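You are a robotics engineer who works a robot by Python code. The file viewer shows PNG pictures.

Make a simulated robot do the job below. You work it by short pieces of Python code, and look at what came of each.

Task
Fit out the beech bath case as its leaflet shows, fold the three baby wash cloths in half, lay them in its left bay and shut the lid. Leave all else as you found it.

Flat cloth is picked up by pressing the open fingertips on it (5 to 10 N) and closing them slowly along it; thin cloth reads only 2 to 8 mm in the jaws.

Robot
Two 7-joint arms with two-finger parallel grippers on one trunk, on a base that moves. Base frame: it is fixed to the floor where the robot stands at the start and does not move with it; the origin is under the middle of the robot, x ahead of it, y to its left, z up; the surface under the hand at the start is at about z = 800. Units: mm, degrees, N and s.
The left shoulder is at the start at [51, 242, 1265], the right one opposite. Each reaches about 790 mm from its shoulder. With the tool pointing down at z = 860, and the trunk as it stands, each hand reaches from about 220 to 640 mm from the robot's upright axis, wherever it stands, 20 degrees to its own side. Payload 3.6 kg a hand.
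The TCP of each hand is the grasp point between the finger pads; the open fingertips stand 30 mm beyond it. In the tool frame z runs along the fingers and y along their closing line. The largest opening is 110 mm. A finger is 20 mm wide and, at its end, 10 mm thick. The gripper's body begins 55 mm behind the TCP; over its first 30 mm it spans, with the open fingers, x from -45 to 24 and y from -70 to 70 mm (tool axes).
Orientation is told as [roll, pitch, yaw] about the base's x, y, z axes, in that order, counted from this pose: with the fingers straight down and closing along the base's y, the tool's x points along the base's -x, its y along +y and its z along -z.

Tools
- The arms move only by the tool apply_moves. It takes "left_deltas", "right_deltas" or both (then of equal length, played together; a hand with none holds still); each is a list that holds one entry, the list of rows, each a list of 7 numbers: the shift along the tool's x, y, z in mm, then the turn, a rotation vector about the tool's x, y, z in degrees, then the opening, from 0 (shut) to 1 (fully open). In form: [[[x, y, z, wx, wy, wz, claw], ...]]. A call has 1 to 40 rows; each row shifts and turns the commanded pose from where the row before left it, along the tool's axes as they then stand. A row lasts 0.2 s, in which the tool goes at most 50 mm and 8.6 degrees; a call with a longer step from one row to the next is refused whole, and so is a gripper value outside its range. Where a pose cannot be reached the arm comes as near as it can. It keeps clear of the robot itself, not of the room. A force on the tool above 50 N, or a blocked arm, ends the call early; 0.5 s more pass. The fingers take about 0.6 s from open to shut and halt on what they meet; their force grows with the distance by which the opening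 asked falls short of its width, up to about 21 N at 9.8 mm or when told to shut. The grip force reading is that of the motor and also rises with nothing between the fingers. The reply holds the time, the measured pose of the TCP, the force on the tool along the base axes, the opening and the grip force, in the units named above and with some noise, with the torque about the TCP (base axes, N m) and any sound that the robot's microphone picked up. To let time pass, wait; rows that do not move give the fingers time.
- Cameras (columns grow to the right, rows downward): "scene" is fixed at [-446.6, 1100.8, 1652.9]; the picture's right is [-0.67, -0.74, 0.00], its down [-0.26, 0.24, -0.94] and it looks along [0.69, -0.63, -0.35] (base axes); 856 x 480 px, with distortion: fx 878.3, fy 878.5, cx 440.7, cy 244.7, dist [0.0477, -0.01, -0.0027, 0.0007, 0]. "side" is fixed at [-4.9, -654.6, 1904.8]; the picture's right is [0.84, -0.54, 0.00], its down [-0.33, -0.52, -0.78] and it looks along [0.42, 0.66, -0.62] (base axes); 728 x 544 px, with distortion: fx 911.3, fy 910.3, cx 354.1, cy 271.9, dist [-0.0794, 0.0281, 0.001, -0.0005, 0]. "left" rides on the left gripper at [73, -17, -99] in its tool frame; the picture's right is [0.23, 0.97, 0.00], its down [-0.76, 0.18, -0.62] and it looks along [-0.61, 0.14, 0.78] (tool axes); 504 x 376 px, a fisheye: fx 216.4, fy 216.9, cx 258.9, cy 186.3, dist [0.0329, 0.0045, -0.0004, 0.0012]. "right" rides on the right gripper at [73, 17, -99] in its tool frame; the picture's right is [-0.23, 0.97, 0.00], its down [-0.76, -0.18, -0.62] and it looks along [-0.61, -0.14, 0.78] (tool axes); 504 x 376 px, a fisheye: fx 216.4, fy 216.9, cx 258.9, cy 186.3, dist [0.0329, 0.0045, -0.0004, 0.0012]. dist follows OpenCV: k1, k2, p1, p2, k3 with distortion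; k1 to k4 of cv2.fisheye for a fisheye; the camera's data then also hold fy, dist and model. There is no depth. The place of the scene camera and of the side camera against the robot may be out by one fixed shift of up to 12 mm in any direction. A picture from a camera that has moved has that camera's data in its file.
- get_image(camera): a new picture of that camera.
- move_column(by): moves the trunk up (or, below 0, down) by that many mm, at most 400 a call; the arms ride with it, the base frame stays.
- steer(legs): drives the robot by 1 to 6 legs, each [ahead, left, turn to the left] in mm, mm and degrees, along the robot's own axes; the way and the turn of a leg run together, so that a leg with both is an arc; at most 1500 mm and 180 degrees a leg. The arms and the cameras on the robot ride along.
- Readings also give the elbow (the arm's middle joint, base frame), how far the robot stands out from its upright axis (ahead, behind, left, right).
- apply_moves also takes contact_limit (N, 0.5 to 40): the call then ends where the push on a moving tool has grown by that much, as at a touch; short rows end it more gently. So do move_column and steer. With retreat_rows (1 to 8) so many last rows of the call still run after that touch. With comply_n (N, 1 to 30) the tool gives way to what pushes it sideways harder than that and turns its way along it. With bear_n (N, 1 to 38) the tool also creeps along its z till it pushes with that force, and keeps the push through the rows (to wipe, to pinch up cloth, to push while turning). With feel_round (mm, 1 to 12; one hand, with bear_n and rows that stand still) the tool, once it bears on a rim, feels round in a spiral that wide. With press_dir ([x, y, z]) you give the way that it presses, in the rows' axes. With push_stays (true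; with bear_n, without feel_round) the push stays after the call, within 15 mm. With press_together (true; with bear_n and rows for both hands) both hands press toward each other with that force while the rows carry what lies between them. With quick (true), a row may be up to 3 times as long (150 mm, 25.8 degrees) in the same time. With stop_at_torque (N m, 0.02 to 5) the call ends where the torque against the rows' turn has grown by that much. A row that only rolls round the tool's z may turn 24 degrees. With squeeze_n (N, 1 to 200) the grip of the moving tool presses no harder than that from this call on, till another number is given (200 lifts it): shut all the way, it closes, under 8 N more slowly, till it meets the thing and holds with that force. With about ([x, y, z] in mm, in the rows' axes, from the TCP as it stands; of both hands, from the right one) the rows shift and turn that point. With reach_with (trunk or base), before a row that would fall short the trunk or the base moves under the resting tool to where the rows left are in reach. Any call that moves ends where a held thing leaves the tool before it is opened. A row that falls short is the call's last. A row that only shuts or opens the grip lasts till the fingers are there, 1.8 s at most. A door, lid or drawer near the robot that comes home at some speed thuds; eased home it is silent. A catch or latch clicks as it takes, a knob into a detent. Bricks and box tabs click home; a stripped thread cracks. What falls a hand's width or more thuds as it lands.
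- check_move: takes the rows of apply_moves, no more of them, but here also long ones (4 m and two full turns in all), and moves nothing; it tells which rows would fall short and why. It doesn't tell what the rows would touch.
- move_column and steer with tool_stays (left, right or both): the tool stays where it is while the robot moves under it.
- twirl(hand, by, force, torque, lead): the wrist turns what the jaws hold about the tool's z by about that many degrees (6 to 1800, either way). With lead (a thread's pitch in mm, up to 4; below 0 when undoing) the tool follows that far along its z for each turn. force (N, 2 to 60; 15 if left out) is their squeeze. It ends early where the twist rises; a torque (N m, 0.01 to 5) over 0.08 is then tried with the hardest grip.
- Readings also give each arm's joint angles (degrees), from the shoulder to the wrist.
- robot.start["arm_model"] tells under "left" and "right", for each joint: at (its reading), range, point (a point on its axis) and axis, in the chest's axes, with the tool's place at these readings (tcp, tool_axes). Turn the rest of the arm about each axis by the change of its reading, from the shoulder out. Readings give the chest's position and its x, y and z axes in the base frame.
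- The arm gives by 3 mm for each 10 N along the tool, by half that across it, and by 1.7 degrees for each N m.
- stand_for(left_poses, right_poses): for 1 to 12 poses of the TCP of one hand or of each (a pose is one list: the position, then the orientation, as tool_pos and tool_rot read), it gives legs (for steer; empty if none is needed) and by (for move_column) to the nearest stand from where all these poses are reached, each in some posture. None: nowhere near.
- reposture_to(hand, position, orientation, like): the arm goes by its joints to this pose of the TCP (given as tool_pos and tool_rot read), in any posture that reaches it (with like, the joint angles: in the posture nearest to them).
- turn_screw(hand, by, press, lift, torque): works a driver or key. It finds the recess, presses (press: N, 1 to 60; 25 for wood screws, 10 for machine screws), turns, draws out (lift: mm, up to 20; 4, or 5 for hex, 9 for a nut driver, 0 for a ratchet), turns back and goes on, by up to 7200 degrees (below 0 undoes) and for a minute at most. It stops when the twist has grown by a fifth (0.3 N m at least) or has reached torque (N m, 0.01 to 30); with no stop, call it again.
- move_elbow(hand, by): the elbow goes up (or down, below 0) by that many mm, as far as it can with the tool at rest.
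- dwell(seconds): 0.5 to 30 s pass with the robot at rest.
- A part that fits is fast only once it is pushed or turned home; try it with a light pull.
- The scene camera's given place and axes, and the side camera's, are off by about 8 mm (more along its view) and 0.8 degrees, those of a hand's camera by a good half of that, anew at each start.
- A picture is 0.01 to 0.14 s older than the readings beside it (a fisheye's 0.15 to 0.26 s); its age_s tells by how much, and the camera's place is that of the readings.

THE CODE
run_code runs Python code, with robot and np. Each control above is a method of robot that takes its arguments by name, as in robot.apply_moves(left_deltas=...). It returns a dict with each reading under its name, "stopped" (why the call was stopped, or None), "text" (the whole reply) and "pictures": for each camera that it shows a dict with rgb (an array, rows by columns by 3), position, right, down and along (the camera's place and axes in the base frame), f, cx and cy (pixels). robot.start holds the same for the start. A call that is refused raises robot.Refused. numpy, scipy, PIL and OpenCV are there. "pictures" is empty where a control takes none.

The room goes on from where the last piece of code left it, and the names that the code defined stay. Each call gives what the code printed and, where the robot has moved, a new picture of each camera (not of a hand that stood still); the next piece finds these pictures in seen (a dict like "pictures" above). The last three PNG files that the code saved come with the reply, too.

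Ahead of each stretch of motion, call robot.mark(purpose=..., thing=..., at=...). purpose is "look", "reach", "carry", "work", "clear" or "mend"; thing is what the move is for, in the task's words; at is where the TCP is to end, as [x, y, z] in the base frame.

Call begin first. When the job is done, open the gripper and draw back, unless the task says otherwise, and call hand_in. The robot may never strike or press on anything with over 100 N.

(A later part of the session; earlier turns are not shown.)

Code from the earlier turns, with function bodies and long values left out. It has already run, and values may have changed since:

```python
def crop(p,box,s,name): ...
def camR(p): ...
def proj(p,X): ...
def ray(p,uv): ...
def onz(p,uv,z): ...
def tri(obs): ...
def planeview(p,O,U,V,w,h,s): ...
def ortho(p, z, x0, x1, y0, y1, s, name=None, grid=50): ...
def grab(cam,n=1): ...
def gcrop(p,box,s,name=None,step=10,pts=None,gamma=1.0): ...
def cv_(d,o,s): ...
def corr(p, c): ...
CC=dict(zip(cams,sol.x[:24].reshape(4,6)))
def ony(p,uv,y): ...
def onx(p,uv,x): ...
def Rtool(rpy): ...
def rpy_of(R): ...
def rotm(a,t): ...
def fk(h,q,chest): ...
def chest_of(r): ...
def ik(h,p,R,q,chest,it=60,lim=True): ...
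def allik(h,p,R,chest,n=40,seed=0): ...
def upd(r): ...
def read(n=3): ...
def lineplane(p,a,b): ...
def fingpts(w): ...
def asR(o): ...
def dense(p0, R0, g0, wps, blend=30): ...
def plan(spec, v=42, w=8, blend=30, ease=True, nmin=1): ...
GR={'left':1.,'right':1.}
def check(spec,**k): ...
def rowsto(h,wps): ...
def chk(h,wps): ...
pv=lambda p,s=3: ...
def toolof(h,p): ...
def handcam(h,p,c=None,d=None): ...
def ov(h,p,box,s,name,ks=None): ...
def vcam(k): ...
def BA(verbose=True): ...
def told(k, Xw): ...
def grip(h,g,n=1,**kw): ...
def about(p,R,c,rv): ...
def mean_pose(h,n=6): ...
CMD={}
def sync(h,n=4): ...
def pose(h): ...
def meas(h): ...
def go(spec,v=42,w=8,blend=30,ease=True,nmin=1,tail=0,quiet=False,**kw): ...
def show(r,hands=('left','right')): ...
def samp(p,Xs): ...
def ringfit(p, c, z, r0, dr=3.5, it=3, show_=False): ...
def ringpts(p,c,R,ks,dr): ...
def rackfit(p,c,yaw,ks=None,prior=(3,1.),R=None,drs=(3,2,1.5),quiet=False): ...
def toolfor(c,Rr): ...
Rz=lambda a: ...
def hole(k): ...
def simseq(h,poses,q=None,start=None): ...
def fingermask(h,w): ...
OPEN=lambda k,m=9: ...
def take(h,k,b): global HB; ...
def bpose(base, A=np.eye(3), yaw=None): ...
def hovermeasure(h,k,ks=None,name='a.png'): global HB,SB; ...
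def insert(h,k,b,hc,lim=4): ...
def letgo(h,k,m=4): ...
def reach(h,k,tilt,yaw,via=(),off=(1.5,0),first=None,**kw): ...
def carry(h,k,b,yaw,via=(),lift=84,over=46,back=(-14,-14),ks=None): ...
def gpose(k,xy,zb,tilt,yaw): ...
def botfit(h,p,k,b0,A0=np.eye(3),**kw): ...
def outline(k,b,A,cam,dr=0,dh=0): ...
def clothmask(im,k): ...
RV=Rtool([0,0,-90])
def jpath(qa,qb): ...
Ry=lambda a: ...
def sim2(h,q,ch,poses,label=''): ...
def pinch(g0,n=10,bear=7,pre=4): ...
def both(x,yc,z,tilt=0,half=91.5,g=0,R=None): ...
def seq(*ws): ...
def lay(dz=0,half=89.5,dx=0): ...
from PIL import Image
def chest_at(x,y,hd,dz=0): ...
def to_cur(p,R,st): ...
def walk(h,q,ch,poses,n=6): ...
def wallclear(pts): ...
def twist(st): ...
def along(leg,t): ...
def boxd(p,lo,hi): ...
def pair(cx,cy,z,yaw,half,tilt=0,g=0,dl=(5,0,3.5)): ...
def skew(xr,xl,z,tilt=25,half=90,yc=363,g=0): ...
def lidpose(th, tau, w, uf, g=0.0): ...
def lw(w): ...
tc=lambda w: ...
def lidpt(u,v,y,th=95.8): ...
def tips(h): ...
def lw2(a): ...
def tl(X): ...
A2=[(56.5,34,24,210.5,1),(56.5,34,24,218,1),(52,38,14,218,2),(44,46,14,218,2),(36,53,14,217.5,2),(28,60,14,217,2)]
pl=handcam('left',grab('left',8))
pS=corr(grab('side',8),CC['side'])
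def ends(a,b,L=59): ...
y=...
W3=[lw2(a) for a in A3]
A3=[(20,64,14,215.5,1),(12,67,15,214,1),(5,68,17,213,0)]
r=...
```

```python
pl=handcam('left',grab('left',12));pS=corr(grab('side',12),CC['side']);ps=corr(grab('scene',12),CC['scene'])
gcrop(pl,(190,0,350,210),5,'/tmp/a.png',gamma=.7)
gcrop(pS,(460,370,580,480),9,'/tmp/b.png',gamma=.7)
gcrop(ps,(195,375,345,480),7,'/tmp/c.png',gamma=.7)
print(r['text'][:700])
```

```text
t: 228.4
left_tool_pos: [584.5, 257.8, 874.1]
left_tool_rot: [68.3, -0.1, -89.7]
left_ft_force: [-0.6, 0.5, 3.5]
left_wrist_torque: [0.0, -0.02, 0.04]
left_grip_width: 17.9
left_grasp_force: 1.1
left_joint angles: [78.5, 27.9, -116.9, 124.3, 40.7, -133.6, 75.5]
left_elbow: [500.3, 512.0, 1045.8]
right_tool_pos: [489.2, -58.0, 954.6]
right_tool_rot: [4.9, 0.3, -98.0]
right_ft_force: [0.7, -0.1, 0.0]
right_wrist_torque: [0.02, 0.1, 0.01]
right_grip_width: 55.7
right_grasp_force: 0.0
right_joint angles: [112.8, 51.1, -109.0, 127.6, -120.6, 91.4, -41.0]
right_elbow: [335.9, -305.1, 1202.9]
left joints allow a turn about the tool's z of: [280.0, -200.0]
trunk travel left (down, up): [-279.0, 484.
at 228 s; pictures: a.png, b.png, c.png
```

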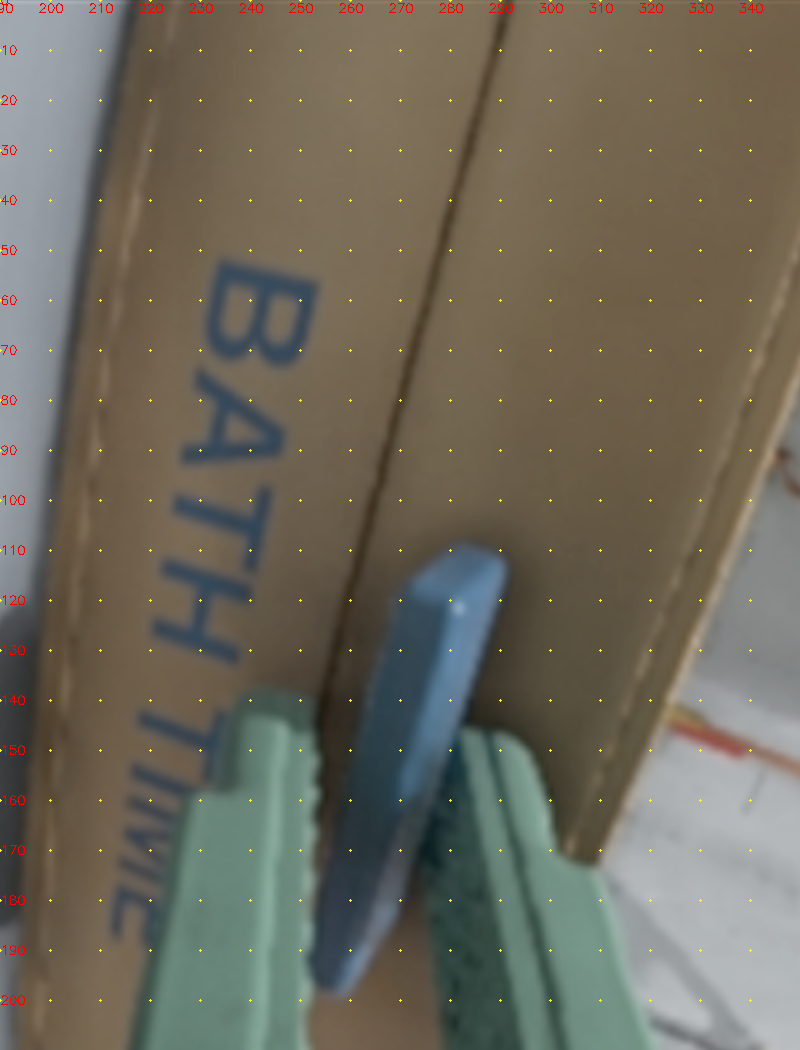

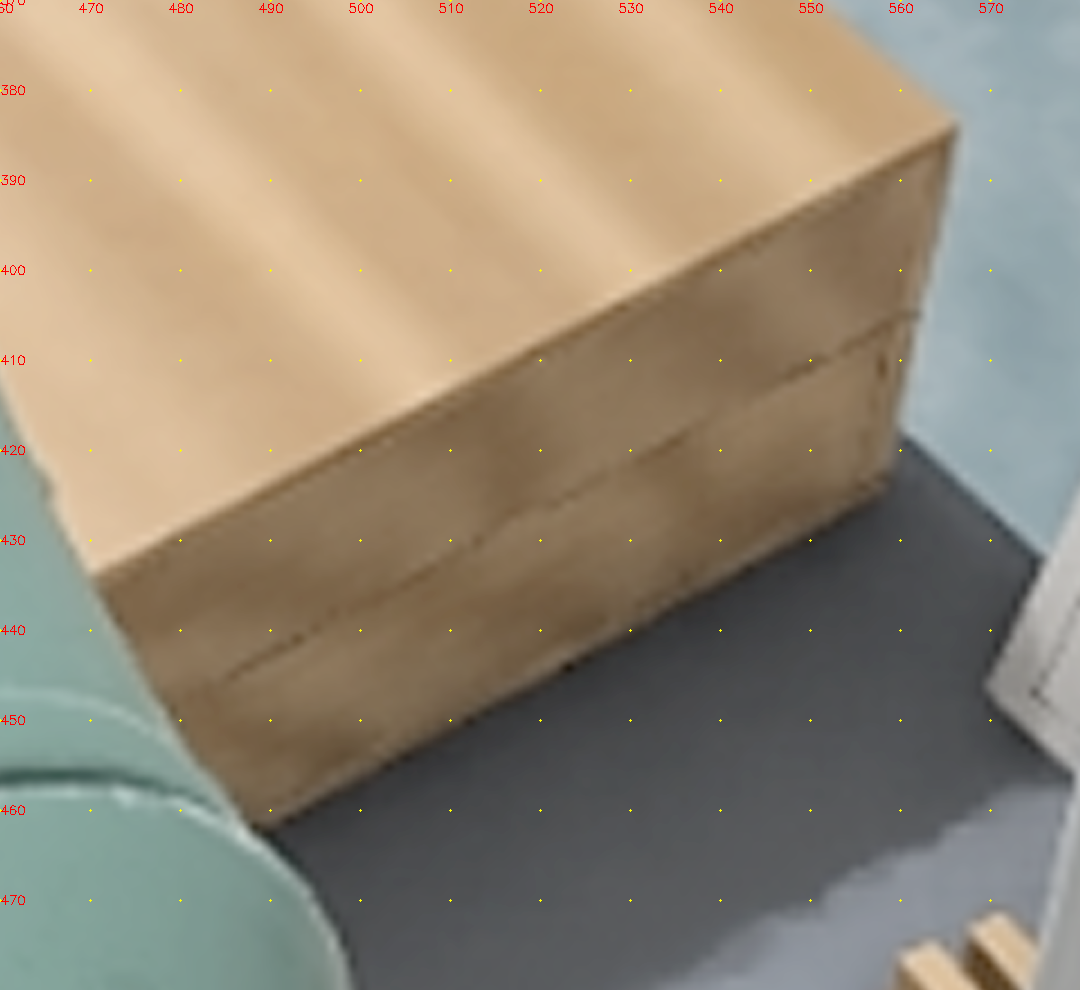

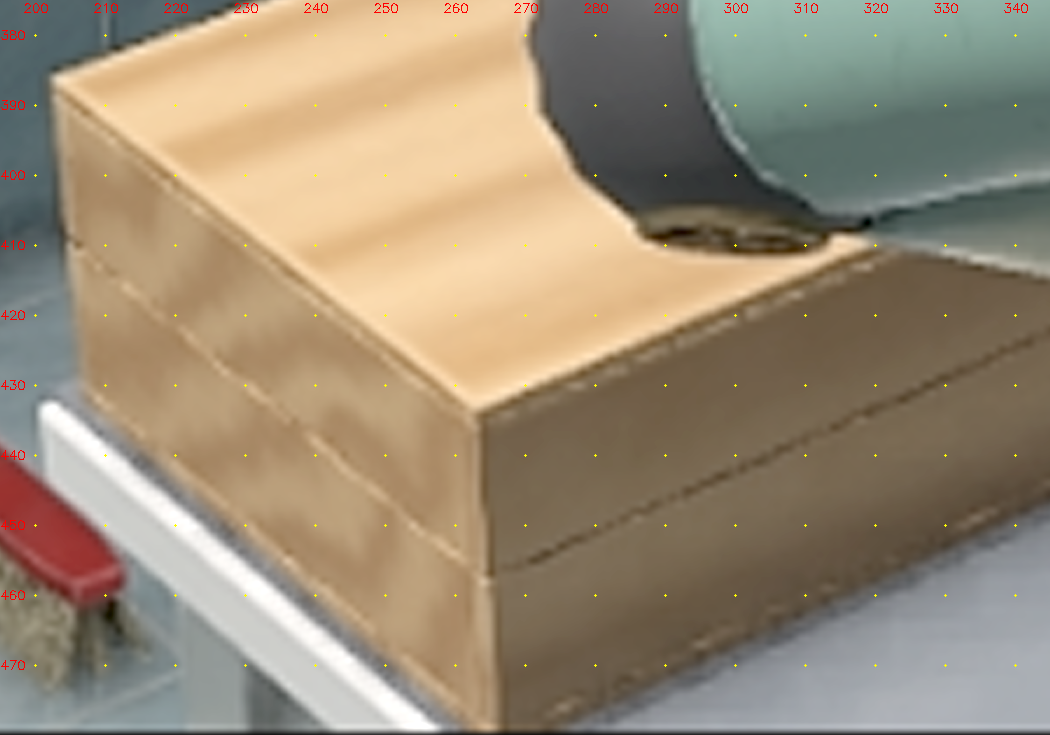

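```python
p,R=pose('left')
wp=[(p+[-1,0,0],R,.33),(p+[-34,0,3],R,.4),(np.array([520,285,925.]),Ry(-42)@RV,.7),(np.array([490,320,975.]),Ry(-15)@RV,.9)]
check({'left':wp})
robot.mark(purpose='clear',thing='lid of the bath case',at=[490,320,975])
r=go({'left':wp},v=[2,16,28,30],blend=[1,15,25],tail=2)
r=upd(robot.dwell(seconds=1.0))
```

```text
9 rows: left hand would fall short: row 6, 7, 8, 9 (row 6: joint 4 at its end (1 is at the shoulder); short by 19.0 mm and 7.0 degrees; another posture of the arm reaches the last pose; with reach_with the robot looks for a place from which the rows are in reach)
  model left end q [  89.   48.  -80.  143.  116. -124.   54.] elbow [ 476.  606. 1126.] max err 16.5
t 230.6 stopped None
left [520.7 284.8 926.3] [ 40.4   0.1 -90.1] [-0.1 -0.4  0.2] T [0.04, 0.01, 0.04] w 84.4 gf 0.1 q [  79   38  -95  144   80 -138   69] el [ 490.  559. 1068.]
    ['left hand out of reach, approached as far as the arm can: row 8 (row 8: joint 4 at its end (1 is at the shoulder); short by 21.0 mm and 7.0 degrees)']
at 232 s; pictures: scene, left, side
```

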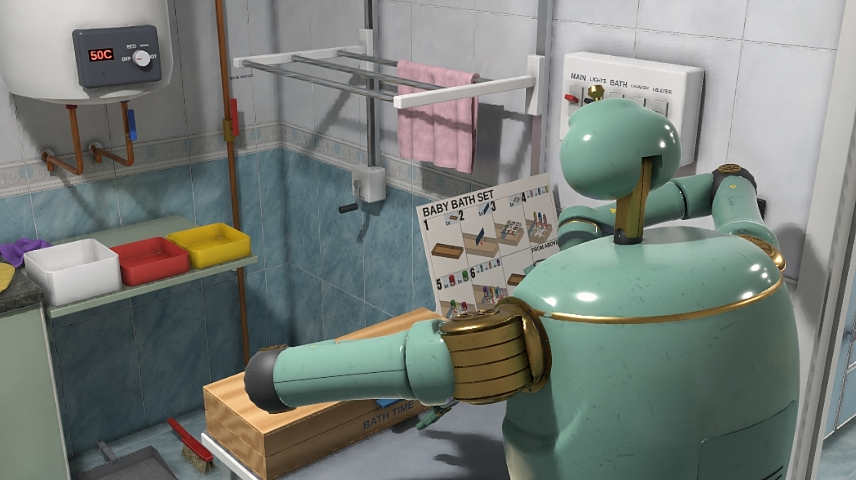

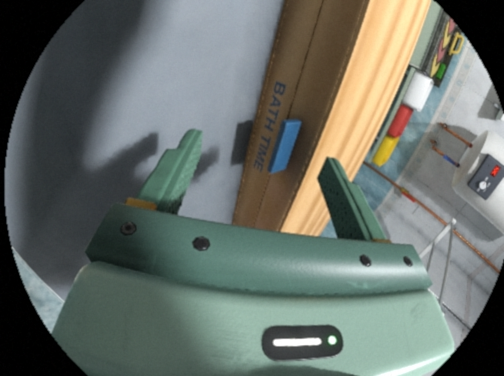

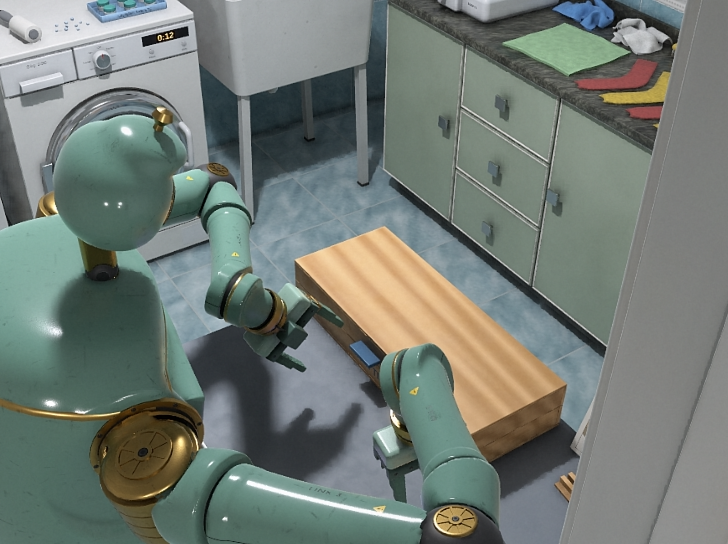

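```python
CMD['left']=toolof('left',grab('left',3));GR['left']=.77
wp=[(np.array([515,278,950.]),Ry(-18)@RV,.8),(np.array([482,266,985.]),RV,.8)]
txt=robot.check_move(left_deltas=[plan({'left':wp},v=28,w=7,blend=25)[0]['left']])['text'];print(txt)
if 'every row is in reach' in txt:
    robot.mark(purpose='clear',thing='bath case',at=[482,266,985])
    r=go({'left':wp},v=28,w=7,blend=25,tail=2)
pS=corr(grab('side',8),CC['side']);ps=corr(grab('scene',8),CC['scene'])
Image.fromarray(np.asarray(robot.start['pictures']['scene']['rgb']).astype(np.uint8)).save('/tmp/a.png')
Image.fromarray(np.asarray(robot.start['pictures']['side']['rgb']).astype(np.uint8)).save('/tmp/b.png')
```

```text
every row is in reach
t 233.4 stopped None
left [482.2 265.3 985. ] [  0.1   0.5 -90.1] [0.  0.1 0. ] T [-0.01, 0.01, 0.0] w 87.4 gf 0.1 q [  94   36  -81  130  131 -120   53] el [ 509.  550. 1141.]
at 233 s; pictures: scene, left, side, a.png, b.png
```

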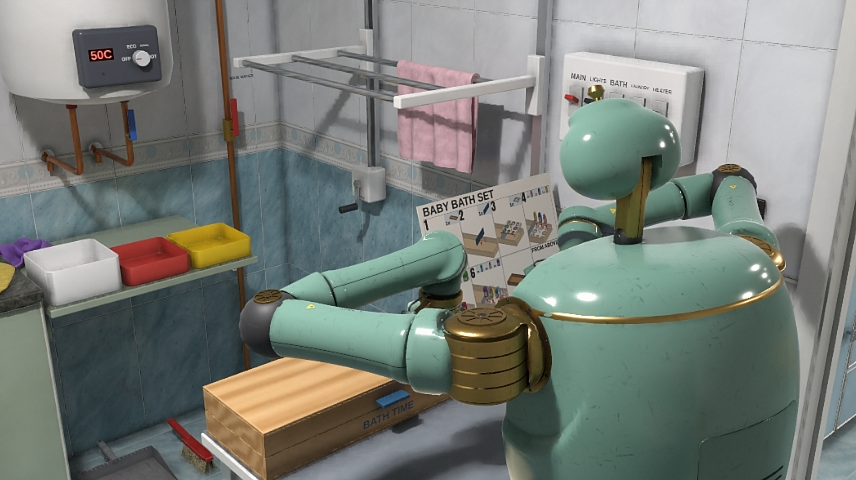

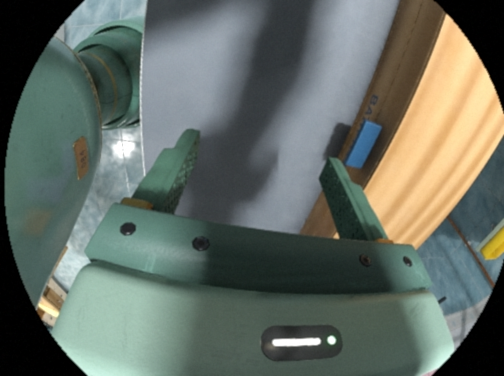

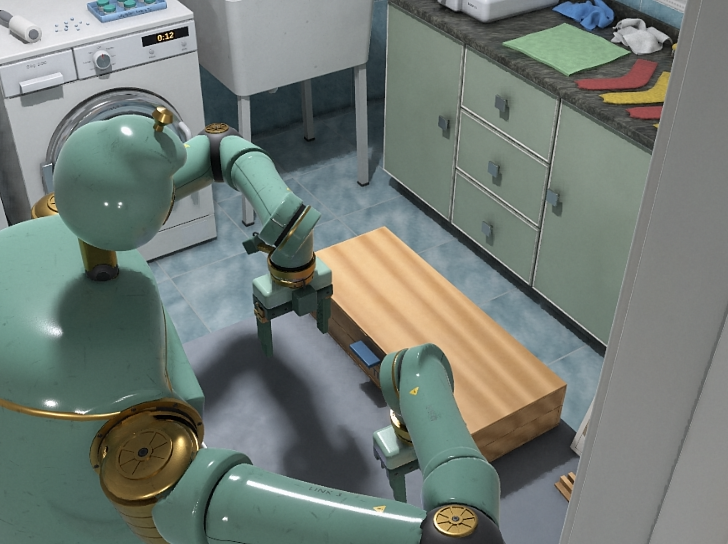

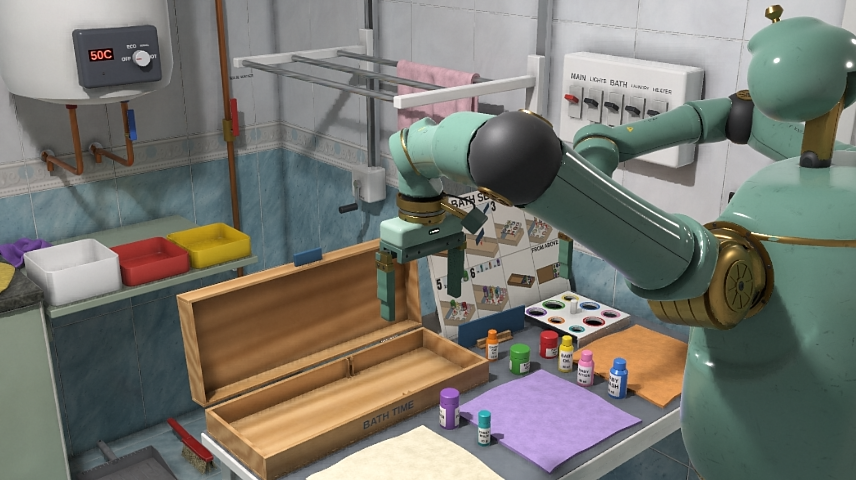

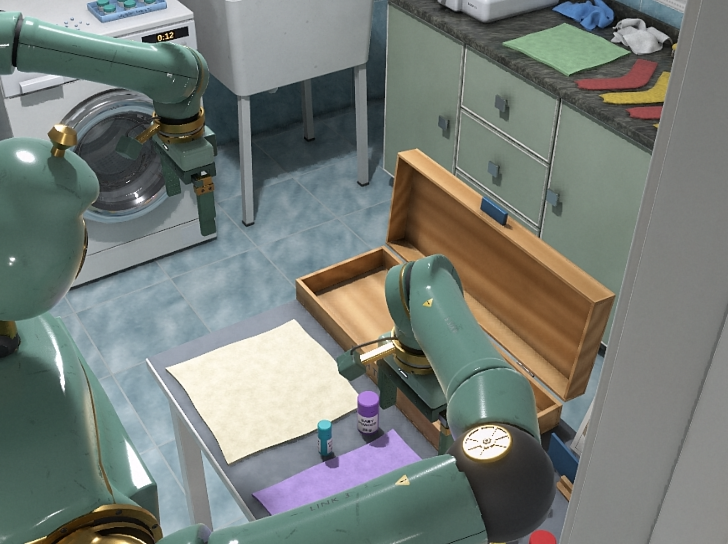

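Request:
hand_in()

```text
Handed in.
```

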